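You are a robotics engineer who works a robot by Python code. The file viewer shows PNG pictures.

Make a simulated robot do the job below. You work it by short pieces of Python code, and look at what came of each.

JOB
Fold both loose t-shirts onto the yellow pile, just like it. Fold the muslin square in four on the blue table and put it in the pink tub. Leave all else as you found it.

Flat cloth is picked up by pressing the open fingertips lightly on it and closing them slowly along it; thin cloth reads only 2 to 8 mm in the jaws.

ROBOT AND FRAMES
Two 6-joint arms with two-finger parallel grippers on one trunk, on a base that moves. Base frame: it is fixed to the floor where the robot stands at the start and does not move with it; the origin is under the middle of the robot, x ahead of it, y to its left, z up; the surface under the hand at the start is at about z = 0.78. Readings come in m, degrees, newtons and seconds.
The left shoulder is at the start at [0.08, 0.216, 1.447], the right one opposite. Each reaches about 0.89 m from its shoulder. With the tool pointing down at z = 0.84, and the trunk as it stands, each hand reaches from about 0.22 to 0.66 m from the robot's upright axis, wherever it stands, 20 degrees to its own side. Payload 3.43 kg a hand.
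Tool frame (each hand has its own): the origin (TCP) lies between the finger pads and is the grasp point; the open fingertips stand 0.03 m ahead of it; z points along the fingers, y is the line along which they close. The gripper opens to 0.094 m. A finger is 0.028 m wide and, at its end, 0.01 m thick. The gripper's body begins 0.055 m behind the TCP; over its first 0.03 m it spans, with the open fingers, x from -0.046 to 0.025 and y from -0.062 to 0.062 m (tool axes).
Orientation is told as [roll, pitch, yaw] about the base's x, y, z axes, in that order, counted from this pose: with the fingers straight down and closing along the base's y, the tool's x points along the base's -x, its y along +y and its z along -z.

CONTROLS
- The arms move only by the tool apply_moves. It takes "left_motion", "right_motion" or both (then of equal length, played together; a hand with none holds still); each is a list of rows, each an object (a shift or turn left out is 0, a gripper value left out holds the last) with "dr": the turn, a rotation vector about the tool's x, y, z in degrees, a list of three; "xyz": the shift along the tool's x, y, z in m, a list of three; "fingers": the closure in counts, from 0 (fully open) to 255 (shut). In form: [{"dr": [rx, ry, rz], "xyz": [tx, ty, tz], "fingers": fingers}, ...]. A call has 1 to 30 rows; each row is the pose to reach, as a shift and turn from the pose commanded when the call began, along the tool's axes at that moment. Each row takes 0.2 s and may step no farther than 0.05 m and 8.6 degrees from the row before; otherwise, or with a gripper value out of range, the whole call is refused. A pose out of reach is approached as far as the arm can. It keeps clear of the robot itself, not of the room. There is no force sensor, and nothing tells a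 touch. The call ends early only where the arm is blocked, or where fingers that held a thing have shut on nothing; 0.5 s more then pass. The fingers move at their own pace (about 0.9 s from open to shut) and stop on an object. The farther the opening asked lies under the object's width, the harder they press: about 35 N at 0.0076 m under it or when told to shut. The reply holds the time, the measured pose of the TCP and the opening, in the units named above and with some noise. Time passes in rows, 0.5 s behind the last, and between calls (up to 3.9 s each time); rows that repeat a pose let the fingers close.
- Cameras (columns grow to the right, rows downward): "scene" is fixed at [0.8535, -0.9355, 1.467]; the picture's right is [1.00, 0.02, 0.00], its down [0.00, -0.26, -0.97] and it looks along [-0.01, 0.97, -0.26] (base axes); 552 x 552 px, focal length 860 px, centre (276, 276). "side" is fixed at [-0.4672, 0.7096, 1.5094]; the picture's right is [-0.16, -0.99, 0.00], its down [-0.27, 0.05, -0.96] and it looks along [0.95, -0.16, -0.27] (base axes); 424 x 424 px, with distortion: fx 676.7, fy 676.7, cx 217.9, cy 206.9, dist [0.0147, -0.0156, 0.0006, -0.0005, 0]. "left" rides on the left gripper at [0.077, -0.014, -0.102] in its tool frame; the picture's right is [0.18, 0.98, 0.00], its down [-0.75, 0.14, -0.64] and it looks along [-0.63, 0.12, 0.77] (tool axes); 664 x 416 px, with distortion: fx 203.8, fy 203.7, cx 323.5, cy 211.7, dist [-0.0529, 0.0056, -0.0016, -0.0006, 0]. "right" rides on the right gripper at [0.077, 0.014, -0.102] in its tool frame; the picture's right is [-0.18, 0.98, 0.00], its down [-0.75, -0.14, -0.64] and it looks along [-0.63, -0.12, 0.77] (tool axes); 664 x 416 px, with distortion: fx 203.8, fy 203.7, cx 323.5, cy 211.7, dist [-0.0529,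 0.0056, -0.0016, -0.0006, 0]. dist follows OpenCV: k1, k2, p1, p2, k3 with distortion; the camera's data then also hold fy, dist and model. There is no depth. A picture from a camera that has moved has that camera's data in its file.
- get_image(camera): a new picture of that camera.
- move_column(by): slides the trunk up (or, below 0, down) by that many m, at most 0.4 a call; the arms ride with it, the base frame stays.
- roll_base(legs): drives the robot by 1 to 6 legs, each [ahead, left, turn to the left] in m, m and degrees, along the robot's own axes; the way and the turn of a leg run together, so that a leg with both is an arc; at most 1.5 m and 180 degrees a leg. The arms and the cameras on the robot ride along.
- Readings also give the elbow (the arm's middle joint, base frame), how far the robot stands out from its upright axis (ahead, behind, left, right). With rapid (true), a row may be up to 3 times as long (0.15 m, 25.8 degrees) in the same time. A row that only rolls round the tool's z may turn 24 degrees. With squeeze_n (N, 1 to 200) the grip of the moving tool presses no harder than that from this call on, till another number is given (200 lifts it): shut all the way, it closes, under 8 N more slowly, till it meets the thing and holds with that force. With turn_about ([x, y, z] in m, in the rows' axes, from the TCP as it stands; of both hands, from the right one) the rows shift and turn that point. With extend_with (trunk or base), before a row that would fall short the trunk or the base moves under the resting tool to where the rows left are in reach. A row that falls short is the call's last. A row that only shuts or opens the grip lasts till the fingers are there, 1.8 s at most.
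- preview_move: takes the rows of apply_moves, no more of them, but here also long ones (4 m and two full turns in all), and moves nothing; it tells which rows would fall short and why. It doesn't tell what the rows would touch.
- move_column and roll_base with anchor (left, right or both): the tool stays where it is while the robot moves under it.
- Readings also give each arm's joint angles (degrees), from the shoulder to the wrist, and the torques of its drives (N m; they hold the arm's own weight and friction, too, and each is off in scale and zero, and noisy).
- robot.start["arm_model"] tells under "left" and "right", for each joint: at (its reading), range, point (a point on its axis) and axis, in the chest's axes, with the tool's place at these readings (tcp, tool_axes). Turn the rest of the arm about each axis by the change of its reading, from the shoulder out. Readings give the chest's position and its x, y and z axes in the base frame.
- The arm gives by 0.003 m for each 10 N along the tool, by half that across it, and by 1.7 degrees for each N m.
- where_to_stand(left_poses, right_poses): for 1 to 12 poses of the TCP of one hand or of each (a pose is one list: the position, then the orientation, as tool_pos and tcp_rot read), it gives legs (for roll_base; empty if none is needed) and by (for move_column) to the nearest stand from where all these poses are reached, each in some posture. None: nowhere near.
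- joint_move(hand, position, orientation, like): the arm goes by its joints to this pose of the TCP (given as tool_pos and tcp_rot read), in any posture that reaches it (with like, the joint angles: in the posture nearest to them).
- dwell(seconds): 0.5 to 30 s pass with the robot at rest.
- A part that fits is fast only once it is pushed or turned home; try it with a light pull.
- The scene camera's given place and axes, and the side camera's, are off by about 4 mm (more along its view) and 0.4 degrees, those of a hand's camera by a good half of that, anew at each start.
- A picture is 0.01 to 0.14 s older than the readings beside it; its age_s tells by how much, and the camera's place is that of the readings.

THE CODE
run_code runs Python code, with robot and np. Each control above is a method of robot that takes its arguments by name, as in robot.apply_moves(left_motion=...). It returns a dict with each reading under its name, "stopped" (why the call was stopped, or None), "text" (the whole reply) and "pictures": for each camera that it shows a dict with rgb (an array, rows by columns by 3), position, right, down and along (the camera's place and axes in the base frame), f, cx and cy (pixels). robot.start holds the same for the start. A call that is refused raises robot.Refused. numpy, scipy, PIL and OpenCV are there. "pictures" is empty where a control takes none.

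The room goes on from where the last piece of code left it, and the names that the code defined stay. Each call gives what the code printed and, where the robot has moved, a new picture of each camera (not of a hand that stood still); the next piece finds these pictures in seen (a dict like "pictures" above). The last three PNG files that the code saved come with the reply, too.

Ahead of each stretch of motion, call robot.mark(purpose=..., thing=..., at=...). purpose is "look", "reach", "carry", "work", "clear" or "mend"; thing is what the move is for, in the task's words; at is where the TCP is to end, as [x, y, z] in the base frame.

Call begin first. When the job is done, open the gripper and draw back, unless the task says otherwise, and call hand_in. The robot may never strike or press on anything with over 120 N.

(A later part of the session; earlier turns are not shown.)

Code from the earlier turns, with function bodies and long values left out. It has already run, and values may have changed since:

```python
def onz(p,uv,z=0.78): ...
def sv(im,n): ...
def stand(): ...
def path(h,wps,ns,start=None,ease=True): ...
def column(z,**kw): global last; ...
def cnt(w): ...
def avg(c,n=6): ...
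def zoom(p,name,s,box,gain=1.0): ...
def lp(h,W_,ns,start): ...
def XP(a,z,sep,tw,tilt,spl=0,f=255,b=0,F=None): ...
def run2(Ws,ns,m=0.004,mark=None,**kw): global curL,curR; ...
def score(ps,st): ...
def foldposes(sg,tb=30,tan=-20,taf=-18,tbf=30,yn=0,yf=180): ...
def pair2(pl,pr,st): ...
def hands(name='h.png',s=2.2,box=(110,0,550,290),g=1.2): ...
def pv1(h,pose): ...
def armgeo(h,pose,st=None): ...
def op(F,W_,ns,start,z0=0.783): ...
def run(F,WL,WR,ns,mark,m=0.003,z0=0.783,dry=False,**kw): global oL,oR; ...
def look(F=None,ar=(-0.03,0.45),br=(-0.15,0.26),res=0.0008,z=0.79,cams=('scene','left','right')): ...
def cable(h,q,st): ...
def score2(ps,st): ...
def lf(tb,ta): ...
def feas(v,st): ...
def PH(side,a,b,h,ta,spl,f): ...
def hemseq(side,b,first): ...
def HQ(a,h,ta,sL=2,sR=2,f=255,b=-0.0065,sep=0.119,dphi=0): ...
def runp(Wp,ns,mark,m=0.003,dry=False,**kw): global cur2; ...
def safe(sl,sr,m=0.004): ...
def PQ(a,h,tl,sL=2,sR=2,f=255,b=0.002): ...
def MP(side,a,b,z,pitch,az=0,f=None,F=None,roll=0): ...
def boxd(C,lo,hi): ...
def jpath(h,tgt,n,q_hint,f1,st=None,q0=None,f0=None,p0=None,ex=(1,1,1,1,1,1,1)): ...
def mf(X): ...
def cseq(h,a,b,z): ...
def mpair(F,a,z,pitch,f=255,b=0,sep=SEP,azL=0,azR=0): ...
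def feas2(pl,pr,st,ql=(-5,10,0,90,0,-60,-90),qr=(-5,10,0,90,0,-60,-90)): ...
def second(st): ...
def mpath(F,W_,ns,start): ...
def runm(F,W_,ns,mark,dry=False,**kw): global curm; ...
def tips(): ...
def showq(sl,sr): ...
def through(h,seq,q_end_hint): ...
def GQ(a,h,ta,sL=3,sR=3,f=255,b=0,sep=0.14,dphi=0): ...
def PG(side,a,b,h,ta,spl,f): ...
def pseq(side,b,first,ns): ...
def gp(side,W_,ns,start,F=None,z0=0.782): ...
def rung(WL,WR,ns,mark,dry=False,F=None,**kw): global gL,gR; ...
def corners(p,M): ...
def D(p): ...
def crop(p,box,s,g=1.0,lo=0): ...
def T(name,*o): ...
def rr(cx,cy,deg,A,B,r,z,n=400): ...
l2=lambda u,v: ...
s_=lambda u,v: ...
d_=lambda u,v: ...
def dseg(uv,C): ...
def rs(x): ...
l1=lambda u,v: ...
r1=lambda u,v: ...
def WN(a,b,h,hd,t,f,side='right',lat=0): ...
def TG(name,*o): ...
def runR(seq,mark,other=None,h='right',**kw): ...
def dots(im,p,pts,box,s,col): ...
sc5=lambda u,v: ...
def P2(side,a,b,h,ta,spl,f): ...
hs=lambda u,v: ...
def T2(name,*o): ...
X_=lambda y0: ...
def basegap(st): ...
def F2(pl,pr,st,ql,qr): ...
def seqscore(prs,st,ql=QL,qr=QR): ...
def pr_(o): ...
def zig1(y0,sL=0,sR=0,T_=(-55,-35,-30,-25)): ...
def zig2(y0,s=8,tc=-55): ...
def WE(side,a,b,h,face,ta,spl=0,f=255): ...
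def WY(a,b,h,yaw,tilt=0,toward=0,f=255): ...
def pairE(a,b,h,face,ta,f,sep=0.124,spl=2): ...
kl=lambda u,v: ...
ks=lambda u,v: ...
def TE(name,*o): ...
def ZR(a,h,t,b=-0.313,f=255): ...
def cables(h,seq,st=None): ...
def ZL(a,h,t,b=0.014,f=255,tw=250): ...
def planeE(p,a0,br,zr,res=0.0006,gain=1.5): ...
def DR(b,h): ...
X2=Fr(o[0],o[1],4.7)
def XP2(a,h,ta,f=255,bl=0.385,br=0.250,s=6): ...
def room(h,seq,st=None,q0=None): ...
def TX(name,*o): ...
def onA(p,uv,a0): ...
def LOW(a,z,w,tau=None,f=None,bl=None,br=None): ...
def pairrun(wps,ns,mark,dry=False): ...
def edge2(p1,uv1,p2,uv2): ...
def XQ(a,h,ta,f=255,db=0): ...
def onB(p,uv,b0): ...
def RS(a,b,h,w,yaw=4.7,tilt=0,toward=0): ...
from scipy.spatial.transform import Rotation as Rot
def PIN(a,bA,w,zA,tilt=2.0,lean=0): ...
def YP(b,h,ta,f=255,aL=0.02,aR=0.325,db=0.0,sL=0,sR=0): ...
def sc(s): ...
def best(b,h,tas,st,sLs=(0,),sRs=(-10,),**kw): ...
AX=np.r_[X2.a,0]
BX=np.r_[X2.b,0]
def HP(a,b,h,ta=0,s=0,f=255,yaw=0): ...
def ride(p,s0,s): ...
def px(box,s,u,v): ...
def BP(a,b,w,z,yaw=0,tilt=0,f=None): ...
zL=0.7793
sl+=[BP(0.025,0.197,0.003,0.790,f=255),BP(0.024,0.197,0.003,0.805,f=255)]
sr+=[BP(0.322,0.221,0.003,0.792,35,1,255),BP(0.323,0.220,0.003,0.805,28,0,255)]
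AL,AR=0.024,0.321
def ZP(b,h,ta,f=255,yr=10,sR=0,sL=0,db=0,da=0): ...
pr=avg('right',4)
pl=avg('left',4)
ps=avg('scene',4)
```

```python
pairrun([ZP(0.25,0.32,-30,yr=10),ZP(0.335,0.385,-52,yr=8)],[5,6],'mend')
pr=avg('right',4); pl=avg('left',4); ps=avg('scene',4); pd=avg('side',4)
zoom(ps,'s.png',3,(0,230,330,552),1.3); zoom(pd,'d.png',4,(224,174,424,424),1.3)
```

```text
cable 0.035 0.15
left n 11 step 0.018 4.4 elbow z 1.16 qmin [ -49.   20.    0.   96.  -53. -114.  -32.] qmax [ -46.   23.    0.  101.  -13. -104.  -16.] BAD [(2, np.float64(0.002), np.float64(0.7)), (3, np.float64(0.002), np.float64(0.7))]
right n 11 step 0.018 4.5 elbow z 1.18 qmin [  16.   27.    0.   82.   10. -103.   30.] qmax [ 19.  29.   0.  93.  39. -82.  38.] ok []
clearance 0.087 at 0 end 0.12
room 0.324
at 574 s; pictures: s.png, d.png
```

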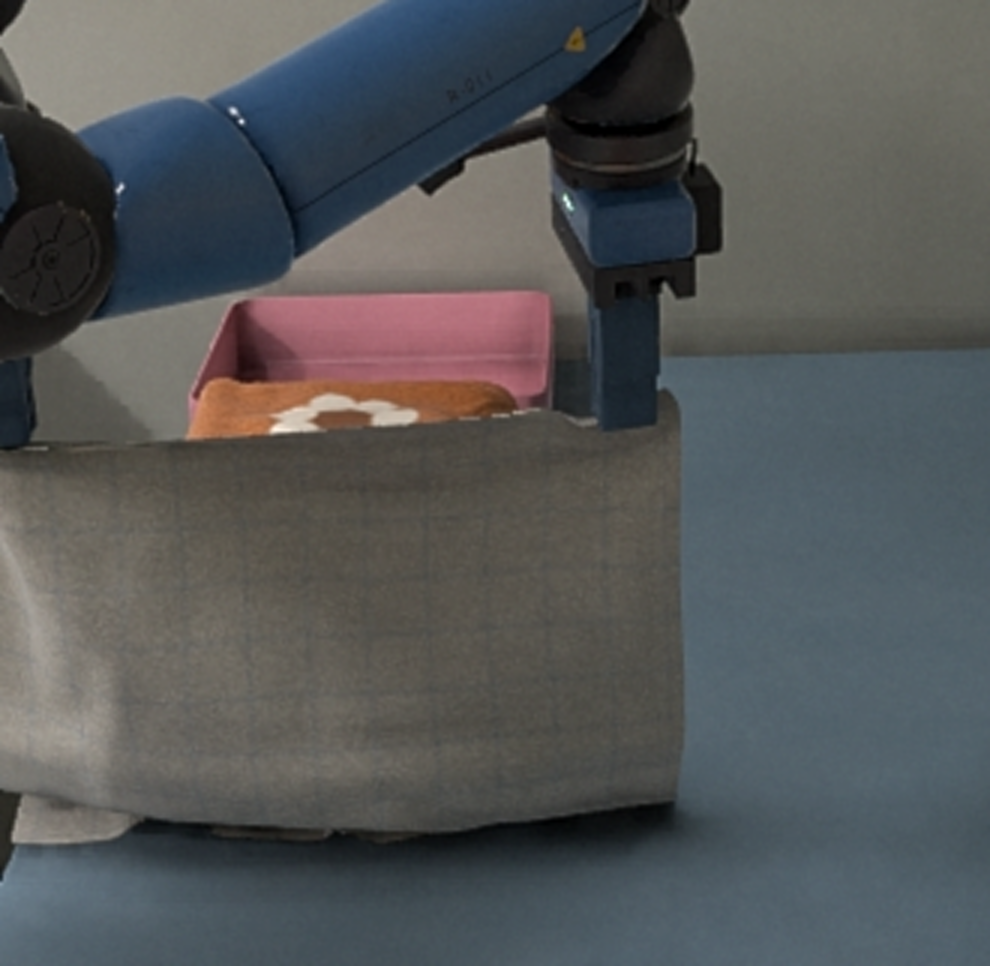

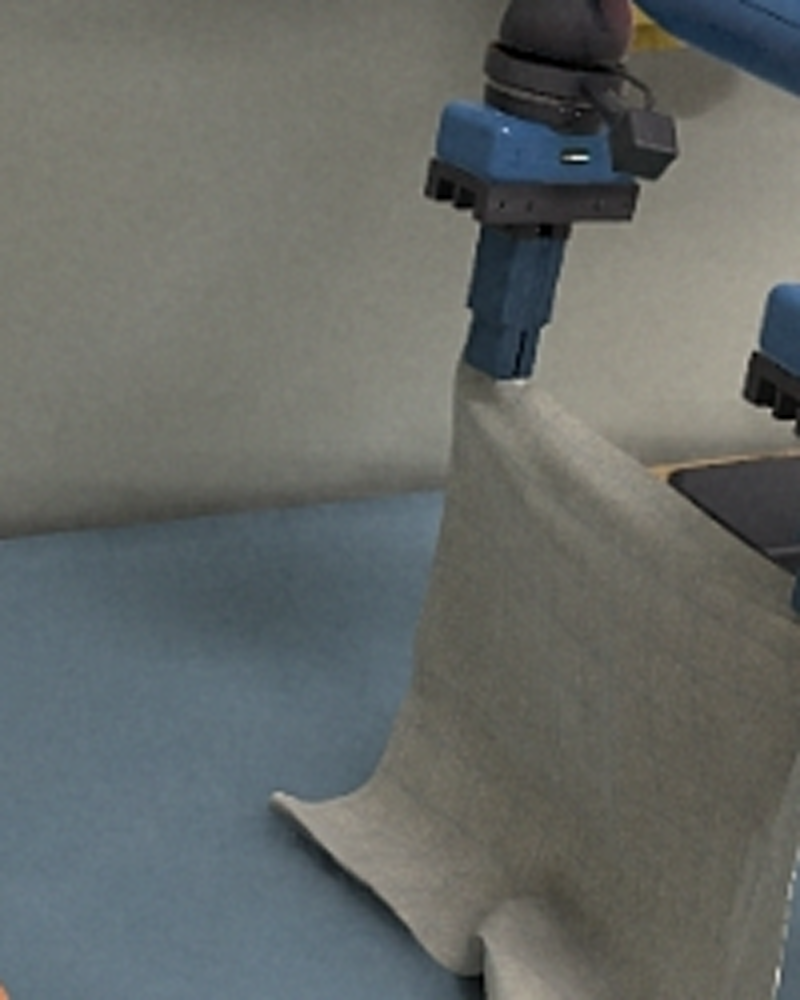

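```python
pairrun([ZP(0.25,0.31,-32,yr=10,sL=4),ZP(0.335,0.385,-52,yr=8,sL=3)],[5,6],'mend')
pr=avg('right',4); pl=avg('left',4); ps=avg('scene',4); pd=avg('side',4)
zoom(ps,'s.png',3,(0,230,330,552),1.3); zoom(pd,'d.png',4,(224,174,424,424),1.3)
```

```text
cable 0.034 0.15
left n 11 step 0.019 4.8 elbow z 1.16 qmin [ -50.   18.    0.   96.  -52. -112.  -32.] qmax [ -46.   21.    0.  104.  -13. -101.  -16.] ok []
right n 11 step 0.020 4.9 elbow z 1.18 qmin [  16.   25.    0.   82.   10. -102.   29.] qmax [ 20.  29.   0.  93.  39. -82.  38.] ok []
clearance 0.089 at 0 end 0.123
room 0.320
t 576.7 stopped None stand [ 0.152 -0.131 60.6    1.49 ]
left [0.4364, 0.313, 1.1861] [51.7, -1.9, 2.0] w 0.0017 cmd [0.4358 0.3125 1.1854] q [-46.0, 20.4, 0.0, 104.2, -51.1, -101.4, -33.0] tq [0.4, 14.47, -0.11, 5.42, -1.19, 0.33, 0.0]
right [0.7332, 0.3364, 1.187] [51.7, -6.4, 9.8] w 0.0015 cmd [0.7334 0.3369 1.1855] q [16.7, 28.9, 0.0, 90.4, 38.2, -82.5, 38.6] tq [-0.39, 10.97, -0.23, 4.67, 0.77, 1.04, -0.03]
at 580 s; pictures: scene, right, left, side, s.png, d.png
```

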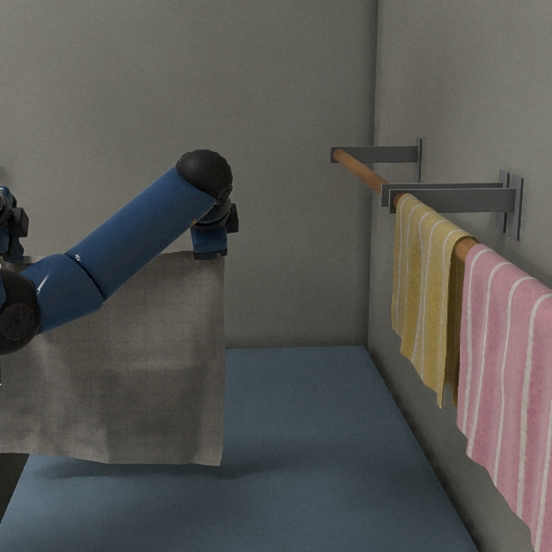

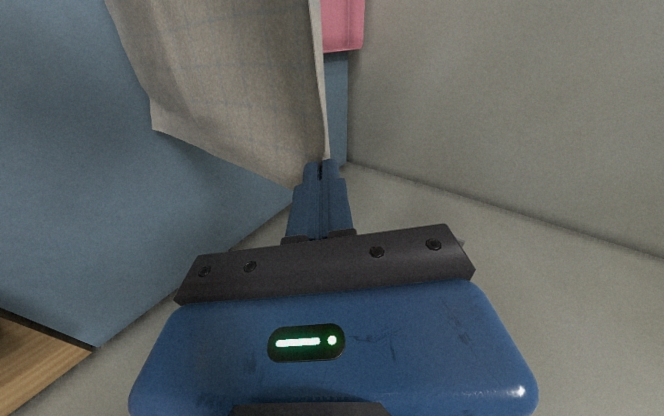

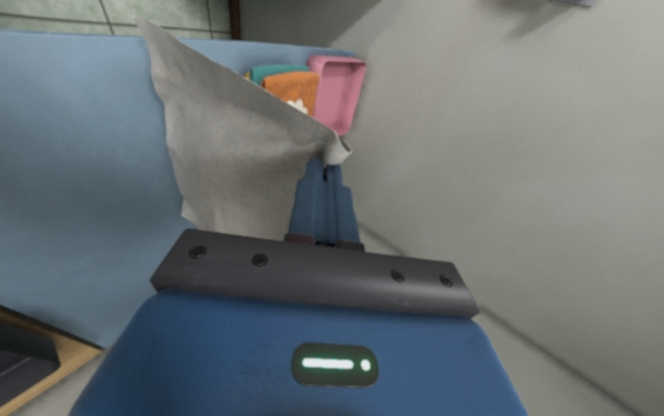

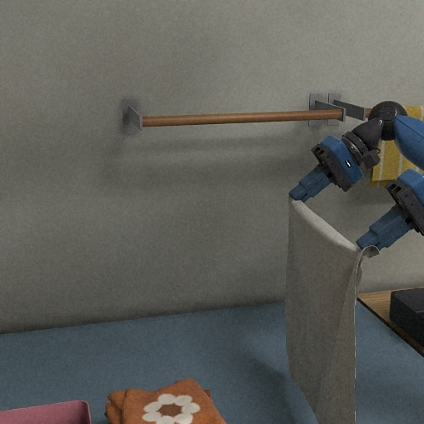

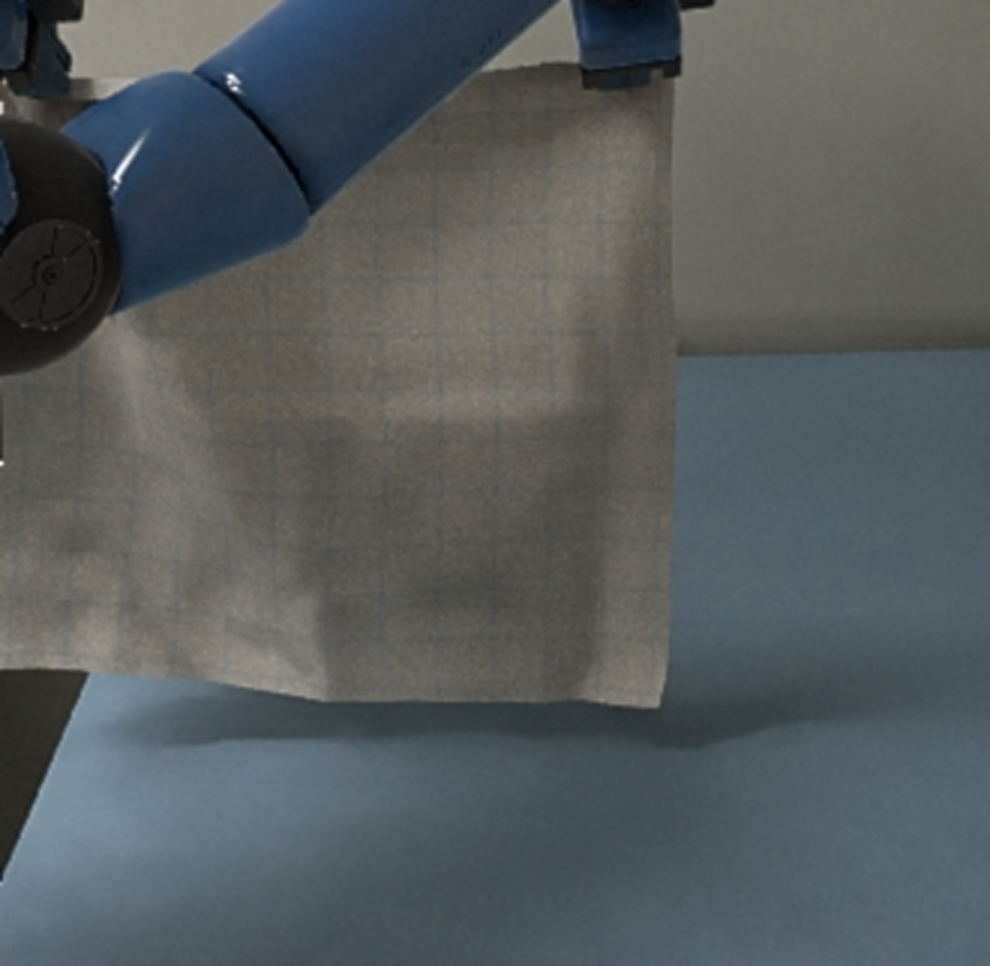

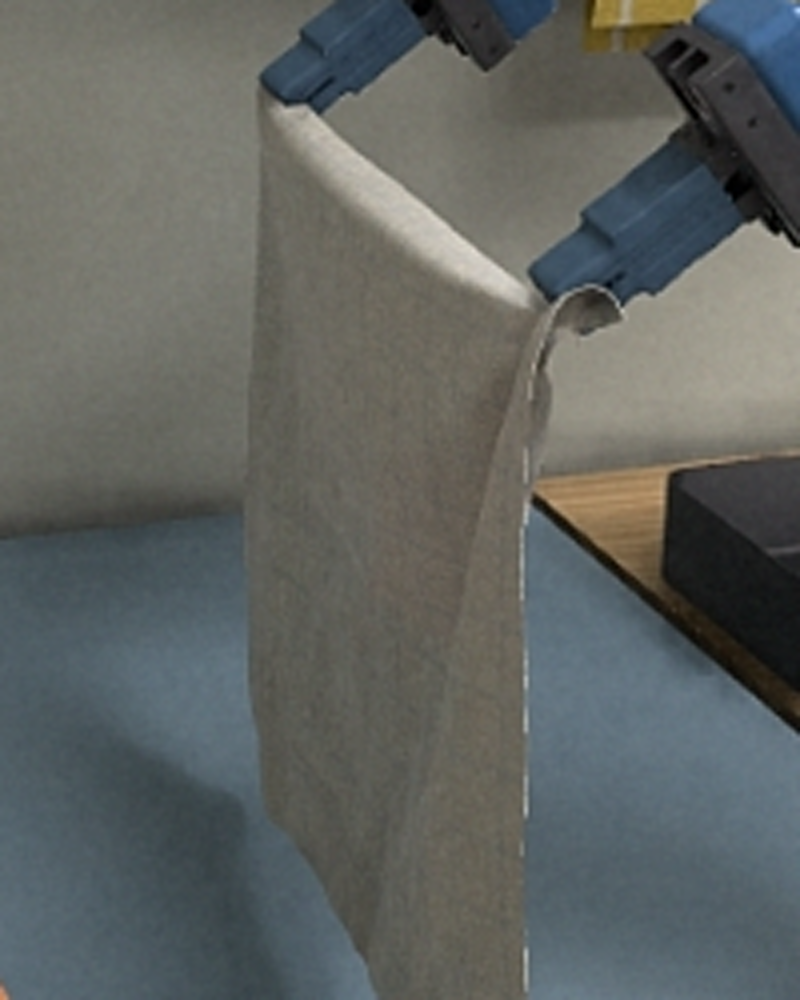

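```python
TX('far low',(pr,(152.5,128.5)),(ps,(219.5+3,465.5-3.9)))
TX('far low L',(pl,(182,215)),(ps,(219.5+3,465.5-3.9)))
TX('mid',(pl,(167,145)),(ps,(108+3,463-3.9)))
for z in (0.80,0.81,0.82): print(z,np.round(np.ravel(X2.inv(onz(pl,(138,17),z)[:2])),3))
print(tips())
```

```text
far low [[0.3335 0.3242]] 0.8117 [0.0011, 0.0011]
far low L [[0.3322 0.3229]] 0.8096 [0.0036, 0.0036]
mid [[0.1514 0.3397]] 0.8146 [0.0003, 0.0003]
0.8 [-0.031  0.358]
0.81 [-0.032  0.355]
0.82 [-0.032  0.352]
[array([0.43545645, 0.3361678 , 1.167     ]), array([0.73145775, 0.36050354, 1.167     ])]
at 580 s; pictures: none, as the robot has not moved
```

```python
wps=[ZP(0.335,0.354,-47,yr=8,sL=3),ZP(0.30,0.334,-41,yr=8,sL=4),ZP(0.24,0.29,-28,yr=9,sL=5),ZP(0.18,0.238,-14,yr=10,sL=4),ZP(0.135,0.195,-3,yr=10,sL=2)]
pairrun(wps,[3,3,4,4,4],'work')
pr=avg('right',4); pl=avg('left',4); ps=avg('scene',4); pd=avg('side',4)
zoom(pd,'d.png',4,(224,174,424,424),1.3)
o=look(X2,(-0.06,0.40),(0.10,0.40),0.0007,0.782,('left','right'))
```

```text
cable 0.032 0.15
left n 18 step 0.019 3.5 elbow z 1.15 qmin [ -50.   16.    0.   92.  -50. -109.  -31.] qmax [ -45.   21.    0.  103.   -3. -101.   -6.] ok []
right n 18 step 0.019 3.5 elbow z 1.17 qmin [  16.   22.    0.   82.    2. -103.   26.] qmax [ 20.  29.   0.  90.  37. -82.  38.] ok []
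clearance 0.071 at 17 end 0.071
room 0.271
t 583.6 stopped None stand [ 0.152 -0.131 60.6    1.49 ]
left [0.451, 0.1346, 1.0078] [2.8, -2.0, 4.3] w 0.0017 cmd [0.4509 0.1352 1.0069] q [-49.6, 15.1, 0.0, 92.9, -2.6, -105.6, -7.1] tq [0.74, 13.63, -0.09, 5.77, 0.07, -0.15, -0.07]
right [0.7476, 0.1593, 1.008] [2.9, -0.8, 14.7] w 0.0015 cmd [0.748  0.1596 1.007 ] q [19.0, 21.8, 0.0, 83.1, 2.3, -102.8, 27.1] tq [-1.24, 8.68, 0.47, 4.05, -0.09, 0.49, 0.01]
at 584 s; pictures: scene, right, left, side, d.png, o.png
```

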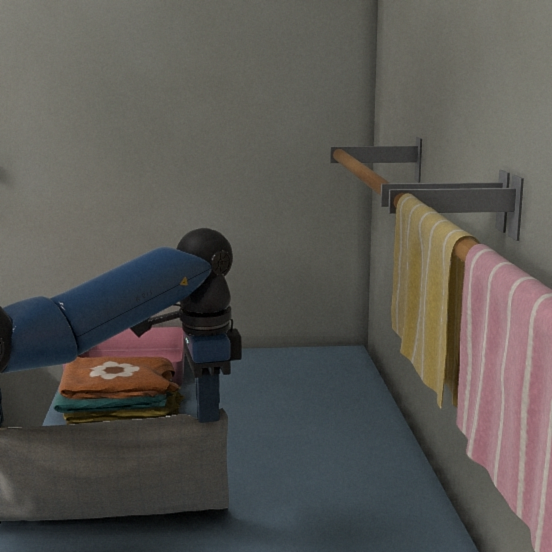

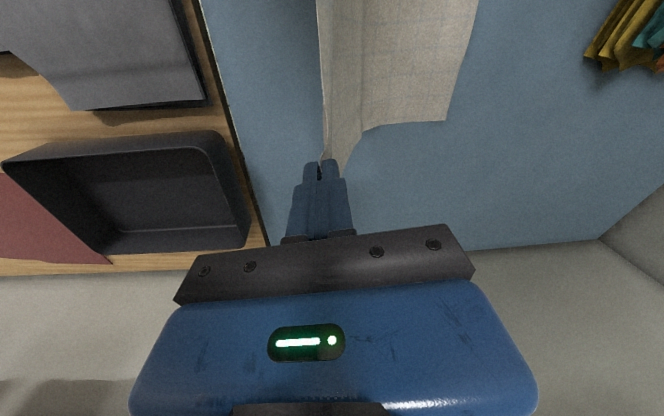

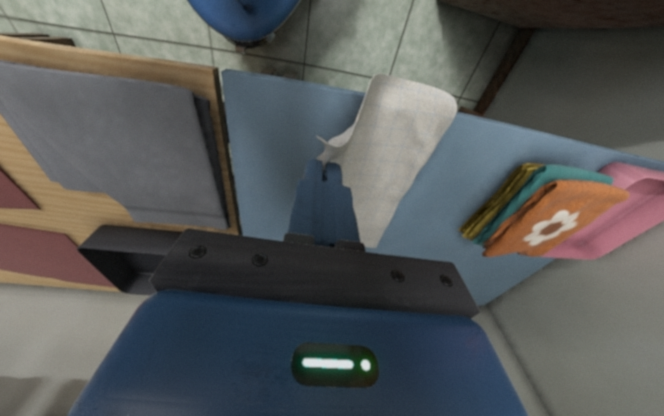

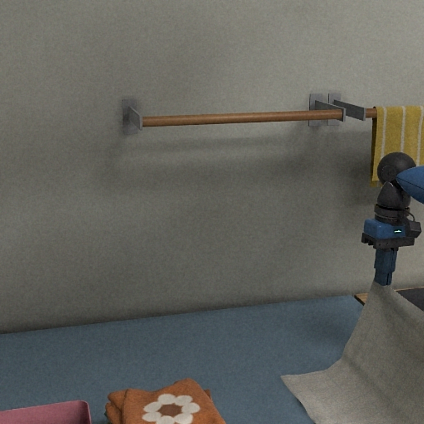

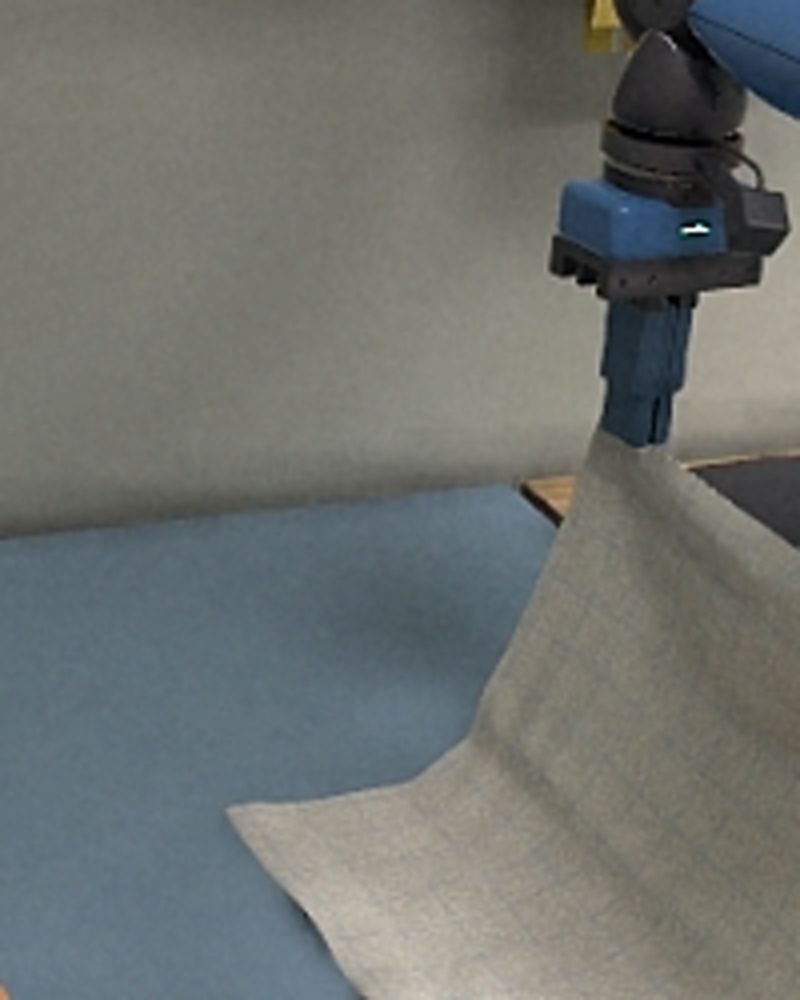

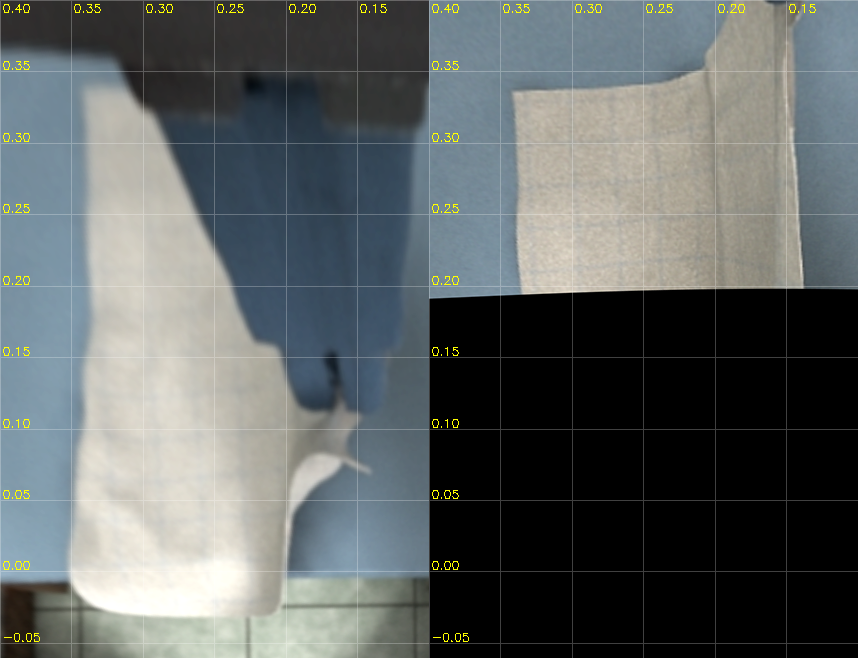

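```python
st=stand()
arc=[(0.15,0.168,-3),(0.22,0.148,-6),(0.275,0.105,-8),(0.31,0.055,-8),(0.325,0.015,-8),(0.37,0.013,-14)]
for z in (1.49,1.44,1.40,1.37,1.33):
    print(z,[feas2(*ZP(b,h,ta,yr=10,sL=2),(st[0],st[1],st[2],z)) for b,h,ta in arc])
```

```text
1.49 ['ok  84/ 37/243', 'ok 113/ 55/221', 'ok 135/ 68/176', 'e43124/ 77/126', 'e79110/ 81/ 86', 'e99106/ 86/ 79']
1.44 ['ok  72/ 37/243', 'ok 103/ 55/221', 'ok 127/ 68/176', 'e13137/ 77/126', 'e47123/ 81/ 86', 'e66114/ 86/ 78']
1.4 ['e06 66/ 37/240', 'ok  96/ 55/221', 'ok 127/ 68/176', 'ok 141/ 77/126', 'e23133/ 81/ 86', 'e42125/ 86/ 78']
1.37 ['e28 66/ 37/216', 'e03 93/ 55/219', 'ok 118/ 68/176', 'ok 136/ 77/126', 'e07140/ 81/ 86', 'e26132/ 86/ 78']
1.33 ['e55 67/ 37/177', 'e32 92/ 55/204', 'ok 111/ 68/176', 'ok 135/ 77/126', 'ok 141/ 81/ 86', 'e06141/ 86/ 78']
at 584 s; pictures: none, as the robot has not moved
```

```python
wps=[ZP(0.15,0.168,-3,yr=10,sL=2),ZP(0.215,0.147,-6,yr=10,sL=2),ZP(0.268,0.108,-9,yr=10,sL=2)]
pairrun(wps,[3,4,4],'work')
robot.mark(purpose='work',thing='muslin square',at=wps[-1][1][0].tolist())
column(1.32,anchor='both')
pr=avg('right',4); pl=avg('left',4); ps=avg('scene',4); pd=avg('side',4)
zoom(ps,'s.png',4,(0,400,276,552),1.3)
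o=look(X2,(-0.06,0.40),(0.10,0.40),0.0007,0.782,('left','right'))
```

```text
cable 0.033 0.147
left n 11 step 0.019 0.8 elbow z 1.15 qmin [ -50.   15.    0.   71.   -8. -103.  -19.] qmax [-37.  19.   0.  90.  -3. -85.  -7.] ok []
right n 11 step 0.019 0.8 elbow z 1.17 qmin [  11.   22.    0.   37.    2. -101.   27.] qmax [ 20.  39.   0.  81.   7. -70.  33.] ok []
clearance 0.076 at 0 end 0.13
room 0.178
t 587.0 stopped None stand [ 0.152 -0.131 60.6    1.49 ]
left [0.4403, 0.264, 0.9201] [9.0, -2.1, 4.1] w 0.0017 cmd [0.4403 0.2646 0.9196] q [-36.4, 18.4, 0.0, 72.0, -7.7, -85.4, -19.4] tq [0.16, 13.75, -0.03, 6.12, -0.29, -0.17, 0.03]
right [0.7369, 0.2886, 0.9206] [9.1, -1.6, 14.7] w 0.0015 cmd [0.7373 0.2891 0.9196] q [10.2, 38.7, 0.0, 38.3, 6.9, -70.6, 33.4] tq [-0.86, 12.17, -0.08, 3.6, 0.25, 0.45, -0.08]
t 590.2 stopped None stand [ 0.152 -0.131 60.6    1.32 ]
left [0.4403, 0.2645, 0.9202] [9.0, -2.1, 4.1] w 0.0017 cmd [0.4403 0.2645 0.9202] q [-36.3, 22.5, 0.0, 97.0, -8.5, -114.2, -23.6] tq [0.53, 15.28, -0.1, 5.31, -0.17, -0.03, 0.02]
right [0.7373, 0.2889, 0.9212] [9.1, -1.6, 14.7] w 0.0015 cmd [0.7373 0.2889 0.9212] q [10.2, 36.6, 0.0, 73.2, 6.7, -103.2, 37.2] tq [-1.25, 12.81, 0.17, 3.94, 0.09, 0.63, 0.06]
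at 590 s; pictures: scene, right, left, side, s.png, o.png
```

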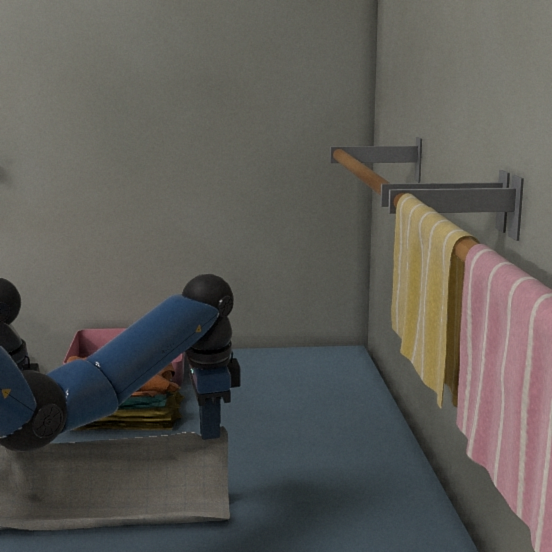

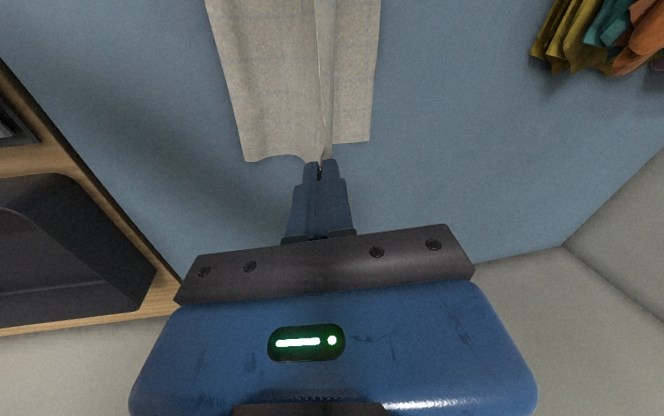

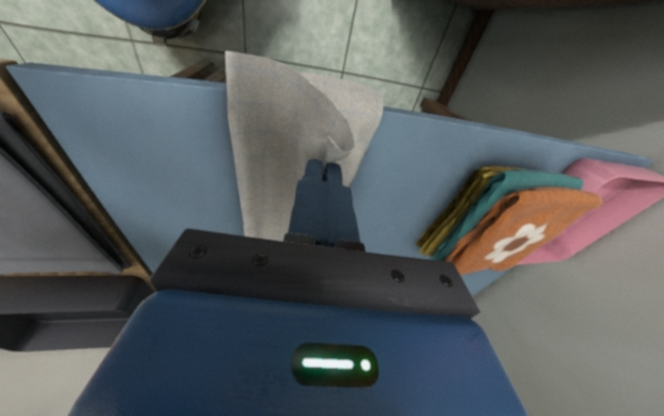

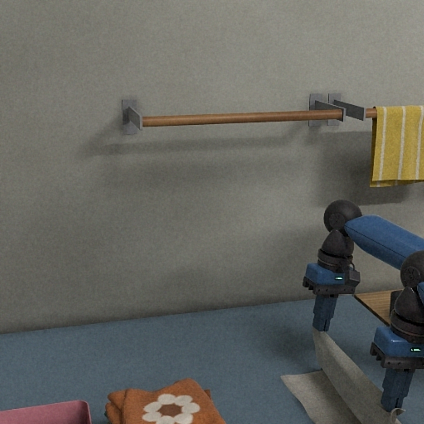

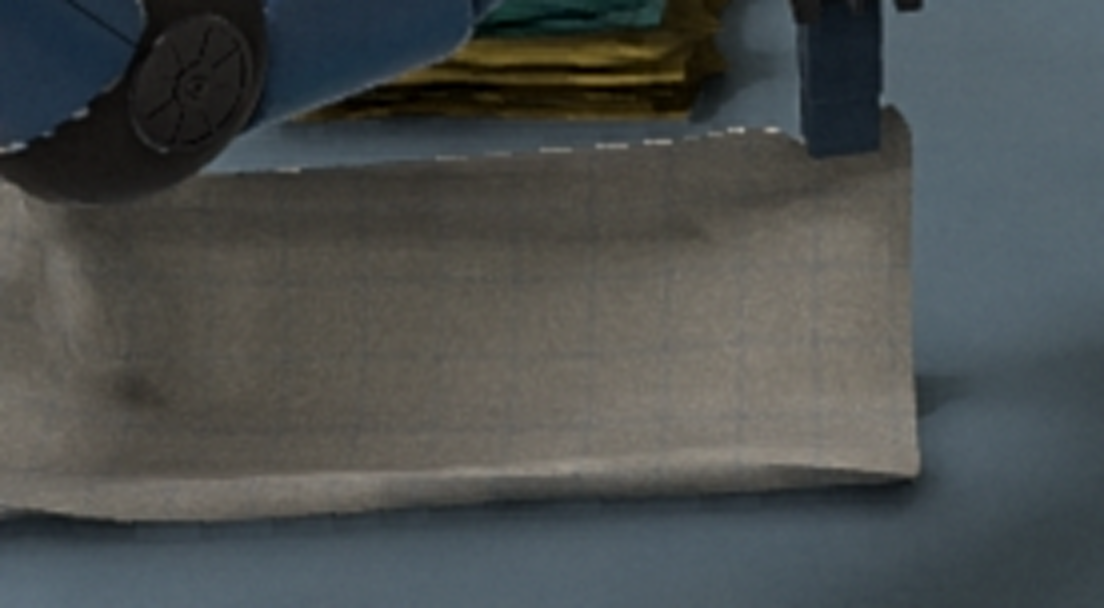

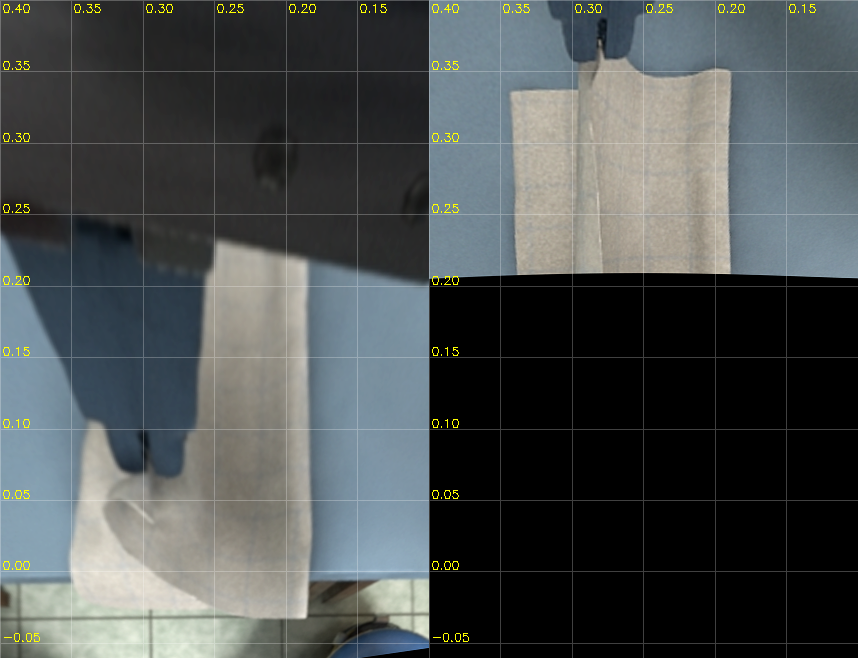

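```python
st=stand()
for z in (1.32,1.38):
  for b,h in [(0.20,0.135),(0.14,0.15),(0.112,0.138),(0.13,0.12),(0.20,0.09)]:
    r=[]
    for ta in (-12,-4,4,10):
      for s in (2,8,14):
        o=feas2(*ZP(b,h,ta,yr=10,sL=s,sR=s),(st[0],st[1],st[2],z)); r.append((sc(o)>=16,-s,sc(o),ta,o))
    print(z,b,h,sorted(r)[::-1][:3])
```

```text
1.32 0.2 0.135 [(True, -14, 66, 4, 'ok  73/ 66/178'), (True, -14, 55, -4, 'ok  76/ 55/166'), (True, -14, 45, -12, 'ok  79/ 45/155')]
1.32 0.14 0.15 [(False, -2, -144, -12, 'e44 62/ 21/156'), (False, -2, -150, -4, 'e50 61/ 32/160'), (False, -2, -154, 4, 'e54 58/ 43/167')]
1.32 0.112 0.138 [(True, -14, 24, -4, 'ok  48/ 24/142'), (False, -2, -139, -12, 'e39 49/ 11/147'), (False, -2, -143, -4, 'e43 49/ 23/151')]
1.32 0.13 0.12 [(True, -14, 42, 4, 'ok  54/ 42/151'), (True, -14, 30, -4, 'ok  55/ 30/143'), (True, -14, 19, -12, 'ok  57/ 19/135')]
1.32 0.2 0.09 [(True, -2, 41, -12, 'ok  83/ 41/157'), (True, -8, 70, 10, 'ok  80/ 70/157'), (True, -8, 63, 4, 'ok  80/ 63/162')]
1.38 0.2 0.135 [(True, -2, 68, 10, 'ok  85/ 68/203'), (True, -2, 61, 4, 'ok  84/ 61/209'), (True, -2, 51, -4, 'ok  84/ 51/209')]
1.38 0.14 0.15 [(True, -8, 52, 10, 'ok  60/ 52/217'), (True, -8, 44, 4, 'ok  61/ 44/217'), (True, -8, 33, -4, 'ok  60/ 33/208')]
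1.38 0.112 0.138 [(True, -2, 23, -4, 'ok  47/ 23/208'), (True, -8, 43, 10, 'ok  50/ 43/205'), (True, -8, 35, 4, 'ok  50/ 35/208')]
1.38 0.13 0.12 [(True, -2, 47, 10, 'ok  61/ 47/189'), (True, -2, 40, 4, 'ok  59/ 40/194'), (True, -2, 29, -4, 'ok  58/ 29/194')]
1.38 0.2 0.09 [(True, -2, 68, 10, 'ok  95/ 68/159'), (True, -2, 61, 4, 'ok  92/ 61/164'), (True, -2, 51, -4, 'ok  91/ 51/164')]
at 590 s; pictures: none, as the robot has not moved
```

```python
for b,h in [(0.14,0.132),(0.09,0.13),(0.055,0.125),(0.08,0.115)]:
    r=[]
    for ta in (0,8,16,24):
      for s in (12,18):
        o=feas2(*ZP(b,h,ta,yr=10,sL=s,sR=s-4),tuple(st)); r.append((sc(o)>=20,-s,sc(o),ta,o))
    print(b,h,sorted(r)[::-1][:4])
```

```text
0.14 0.132 [(True, -18, 41, 0, 'ok  62/ 41/151'), (False, -12, -111, 0, 'e11 62/ 40/157'), (False, -12, -125, 8, 'e25 61/ 51/163'), (False, -12, -137, 16, 'e37 60/ 61/172')]
0.09 0.13 [(True, -18, 22, 0, 'ok  43/ 22/139'), (False, -12, -119, 0, 'e19 42/ 21/142'), (False, -12, -132, 8, 'e32 43/ 33/146'), (False, -12, -143, 16, 'e43 43/ 44/151')]
0.055 0.125 [(False, -12, -119, 0, 'e19 27/  8/134'), (False, -12, -131, 8, 'e31 28/ 20/137'), (False, -12, -142, 16, 'e42 30/ 32/141'), (False, -12, -150, 24, 'e50 31/ 43/145')]
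0.08 0.115 [(False, -12, -110, 0, 'e10 37/ 18/139'), (False, -12, -122, 8, 'e22 37/ 29/143'), (False, -12, -133, 16, 'e33 38/ 41/148'), (False, -12, -142, 24, 'e42 39/ 51/148')]
at 590 s; pictures: none, as the robot has not moved
```

```python
robot.mark(purpose='mend',thing='muslin square',at=ZP(0.2,0.09,-4)[1][0].tolist())
column(1.42,anchor='both')
wps=[ZP(0.20,0.15,-4,yr=10,sL=6,sR=3),ZP(0.14,0.172,0,yr=10,sL=8,sR=4),ZP(0.105,0.168,2,yr=10,sL=8,sR=4),ZP(0.092,0.138,4,yr=10,sL=6,sR=3)]
pairrun(wps,[4,4,3,3],'mend')
pr=avg('right',4); pl=avg('left',4); ps=avg('scene',4); pd=avg('side',4)
zoom(pd,'d.png',4,(224,174,424,424),1.3)
o=look(X2,(-0.06,0.40),(0.05,0.40),0.0007,0.782,('left','right'))
```

```text
t 592.5 stopped None stand [ 0.152 -0.131 60.6    1.419]
left [0.4401, 0.264, 0.9197] [9.0, -2.1, 4.1] w 0.0017 cmd [0.4401 0.264  0.9197] q [-36.3, 18.4, 0.0, 84.6, -7.8, -97.9, -21.1] tq [0.52, 14.56, -0.07, 5.7, -0.27, -0.19, -0.03]
right [0.7373, 0.2889, 0.9204] [9.1, -1.5, 14.7] w 0.0015 cmd [0.7373 0.2889 0.9204] q [10.2, 35.0, 0.0, 57.9, 6.5, -86.4, 35.3] tq [-0.8, 11.6, 0.03, 4.51, 0.09, 0.45, 0.03]
cable 0.028 0.147
left n 14 step 0.021 1.6 elbow z 1.08 qmin [ -52.   14.    0.   87.   -7. -109.  -19.] qmax [ -38.   18.    0.  103.    5. -100.   -2.] ok []
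right n 14 step 0.021 1.5 elbow z 1.09 qmin [  12.   19.    0.   64.   -5. -111.   24.] qmax [ 21.  33.   0.  93.   5. -91.  34.] ok []
clearance 0.048 at 12 end 0.049
room 0.192
t 596.0 stopped None stand [ 0.152 -0.131 60.6    1.419]
left [0.4529, 0.0956, 0.9504] [-4.4, -6.1, 5.6] w 0.0017 cmd [0.4521 0.0958 0.9498] q [-51.3, 12.9, 0.0, 98.1, 4.9, -105.1, -2.2] tq [0.49, 12.05, -0.07, 6.05, 0.14, -0.14, 0.0]
right [0.7489, 0.12, 0.9506] [-4.5, -2.6, 14.6] w 0.0015 cmd [0.7496 0.1203 0.9499] q [19.5, 19.1, 0.0, 89.4, -5.5, -108.1, 24.6] tq [-1.13, 9.71, 0.56, 3.8, -0.11, 0.34, 0.03]
at 596 s; pictures: scene, right, left, side, d.png, o.png
```

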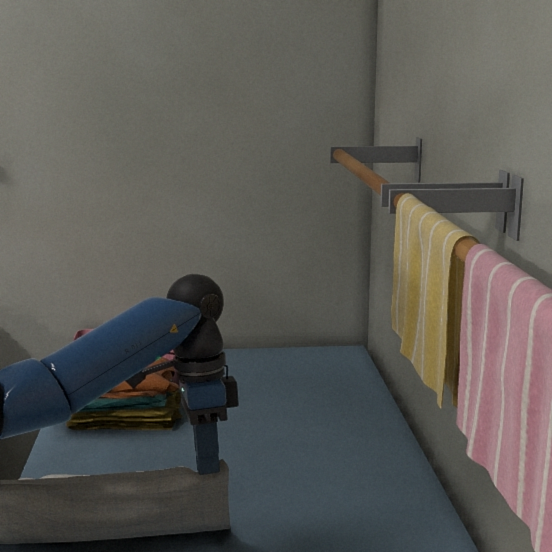

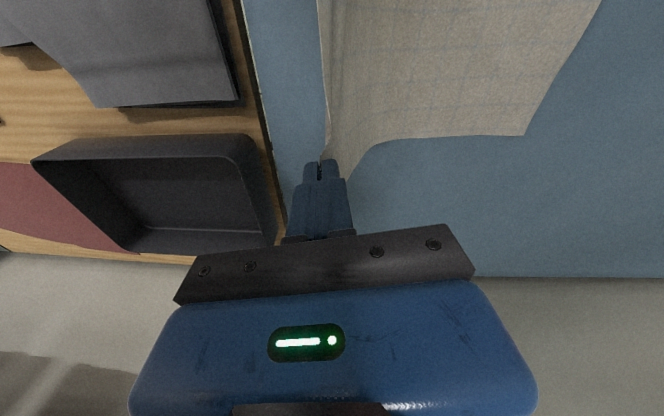

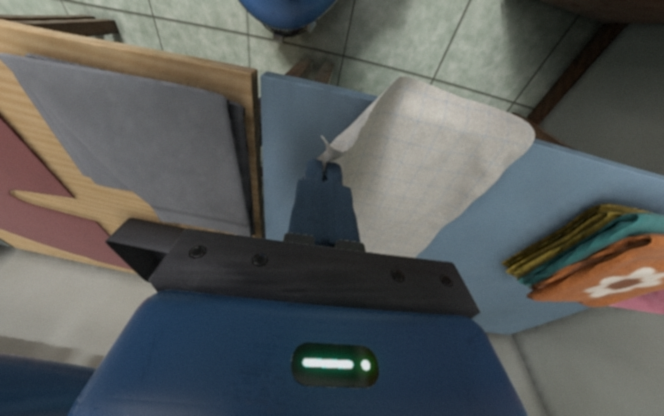

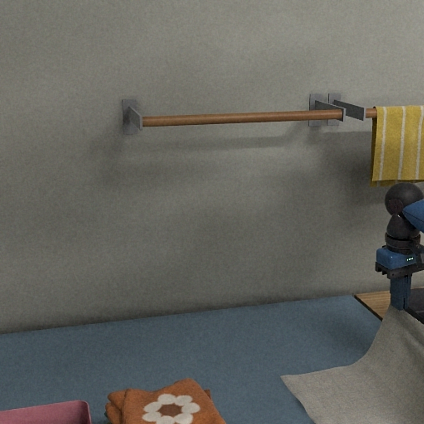

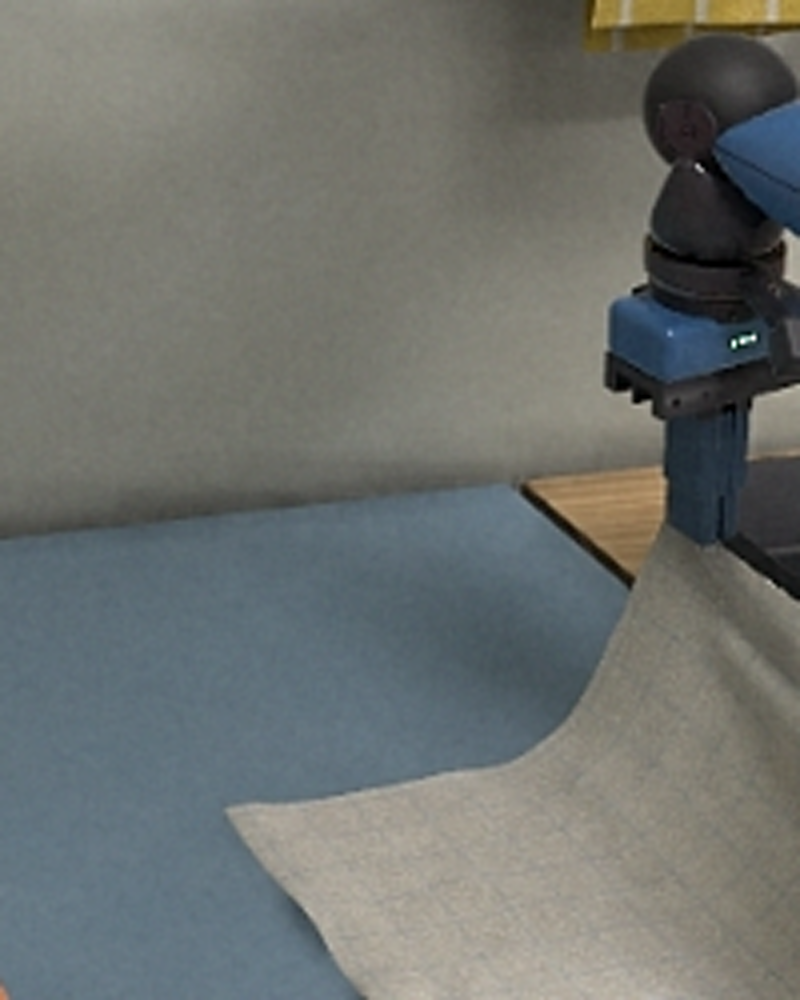

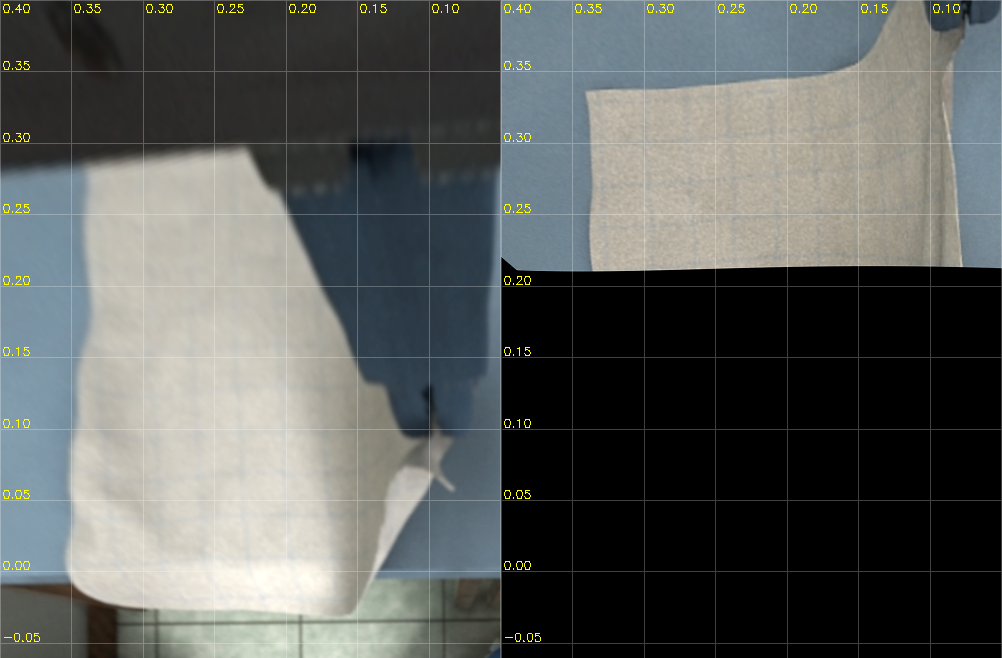

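```python
wps=[ZP(0.13,0.126,0,yr=10,sL=4,sR=2),ZP(0.185,0.103,-5,yr=10,sL=2),ZP(0.235,0.078,-9,yr=10,sL=2)]
pairrun(wps,[3,3,4],'work')
pr=avg('right',4); pl=avg('left',4); ps=avg('scene',4); pd=avg('side',4)
zoom(ps,'s.png',4,(0,400,276,552),1.3)
o=look(X2,(-0.06,0.40),(0.10,0.40),0.0007,0.782,('left','right'))
```

```text
cable 0.03 0.148
left n 10 step 0.021 1.8 elbow z 1.08 qmin [ -51.   14.    0.   81.   -8. -105.  -16.] qmax [-41.  17.   0.  96.   3. -94.  -3.] ok []
right n 10 step 0.021 1.8 elbow z 1.09 qmin [  13.   20.    0.   60.   -4. -107.   25.] qmax [ 20.  31.   0.  87.   7. -84.  32.] ok []
clearance 0.054 at 0 end 0.114
room 0.148
t 598.6 stopped None stand [ 0.152 -0.131 60.6    1.419]
left [0.4433, 0.232, 0.89] [8.8, -1.9, 4.5] w 0.0017 cmd [0.443  0.2317 0.8896] q [-40.2, 16.7, 0.0, 81.7, -8.0, -94.2, -16.4] tq [0.31, 13.35, -0.11, 6.08, -0.38, -0.14, 0.03]
right [0.7395, 0.257, 0.8903] [8.6, -1.6, 14.7] w 0.0015 cmd [0.74   0.2562 0.8896] q [12.4, 30.8, 0.0, 59.8, 6.3, -84.5, 32.9] tq [-0.43, 10.87, 0.03, 4.9, 0.19, 0.38, 0.0]
at 599 s; pictures: scene, right, left, side, s.png, o.png
```

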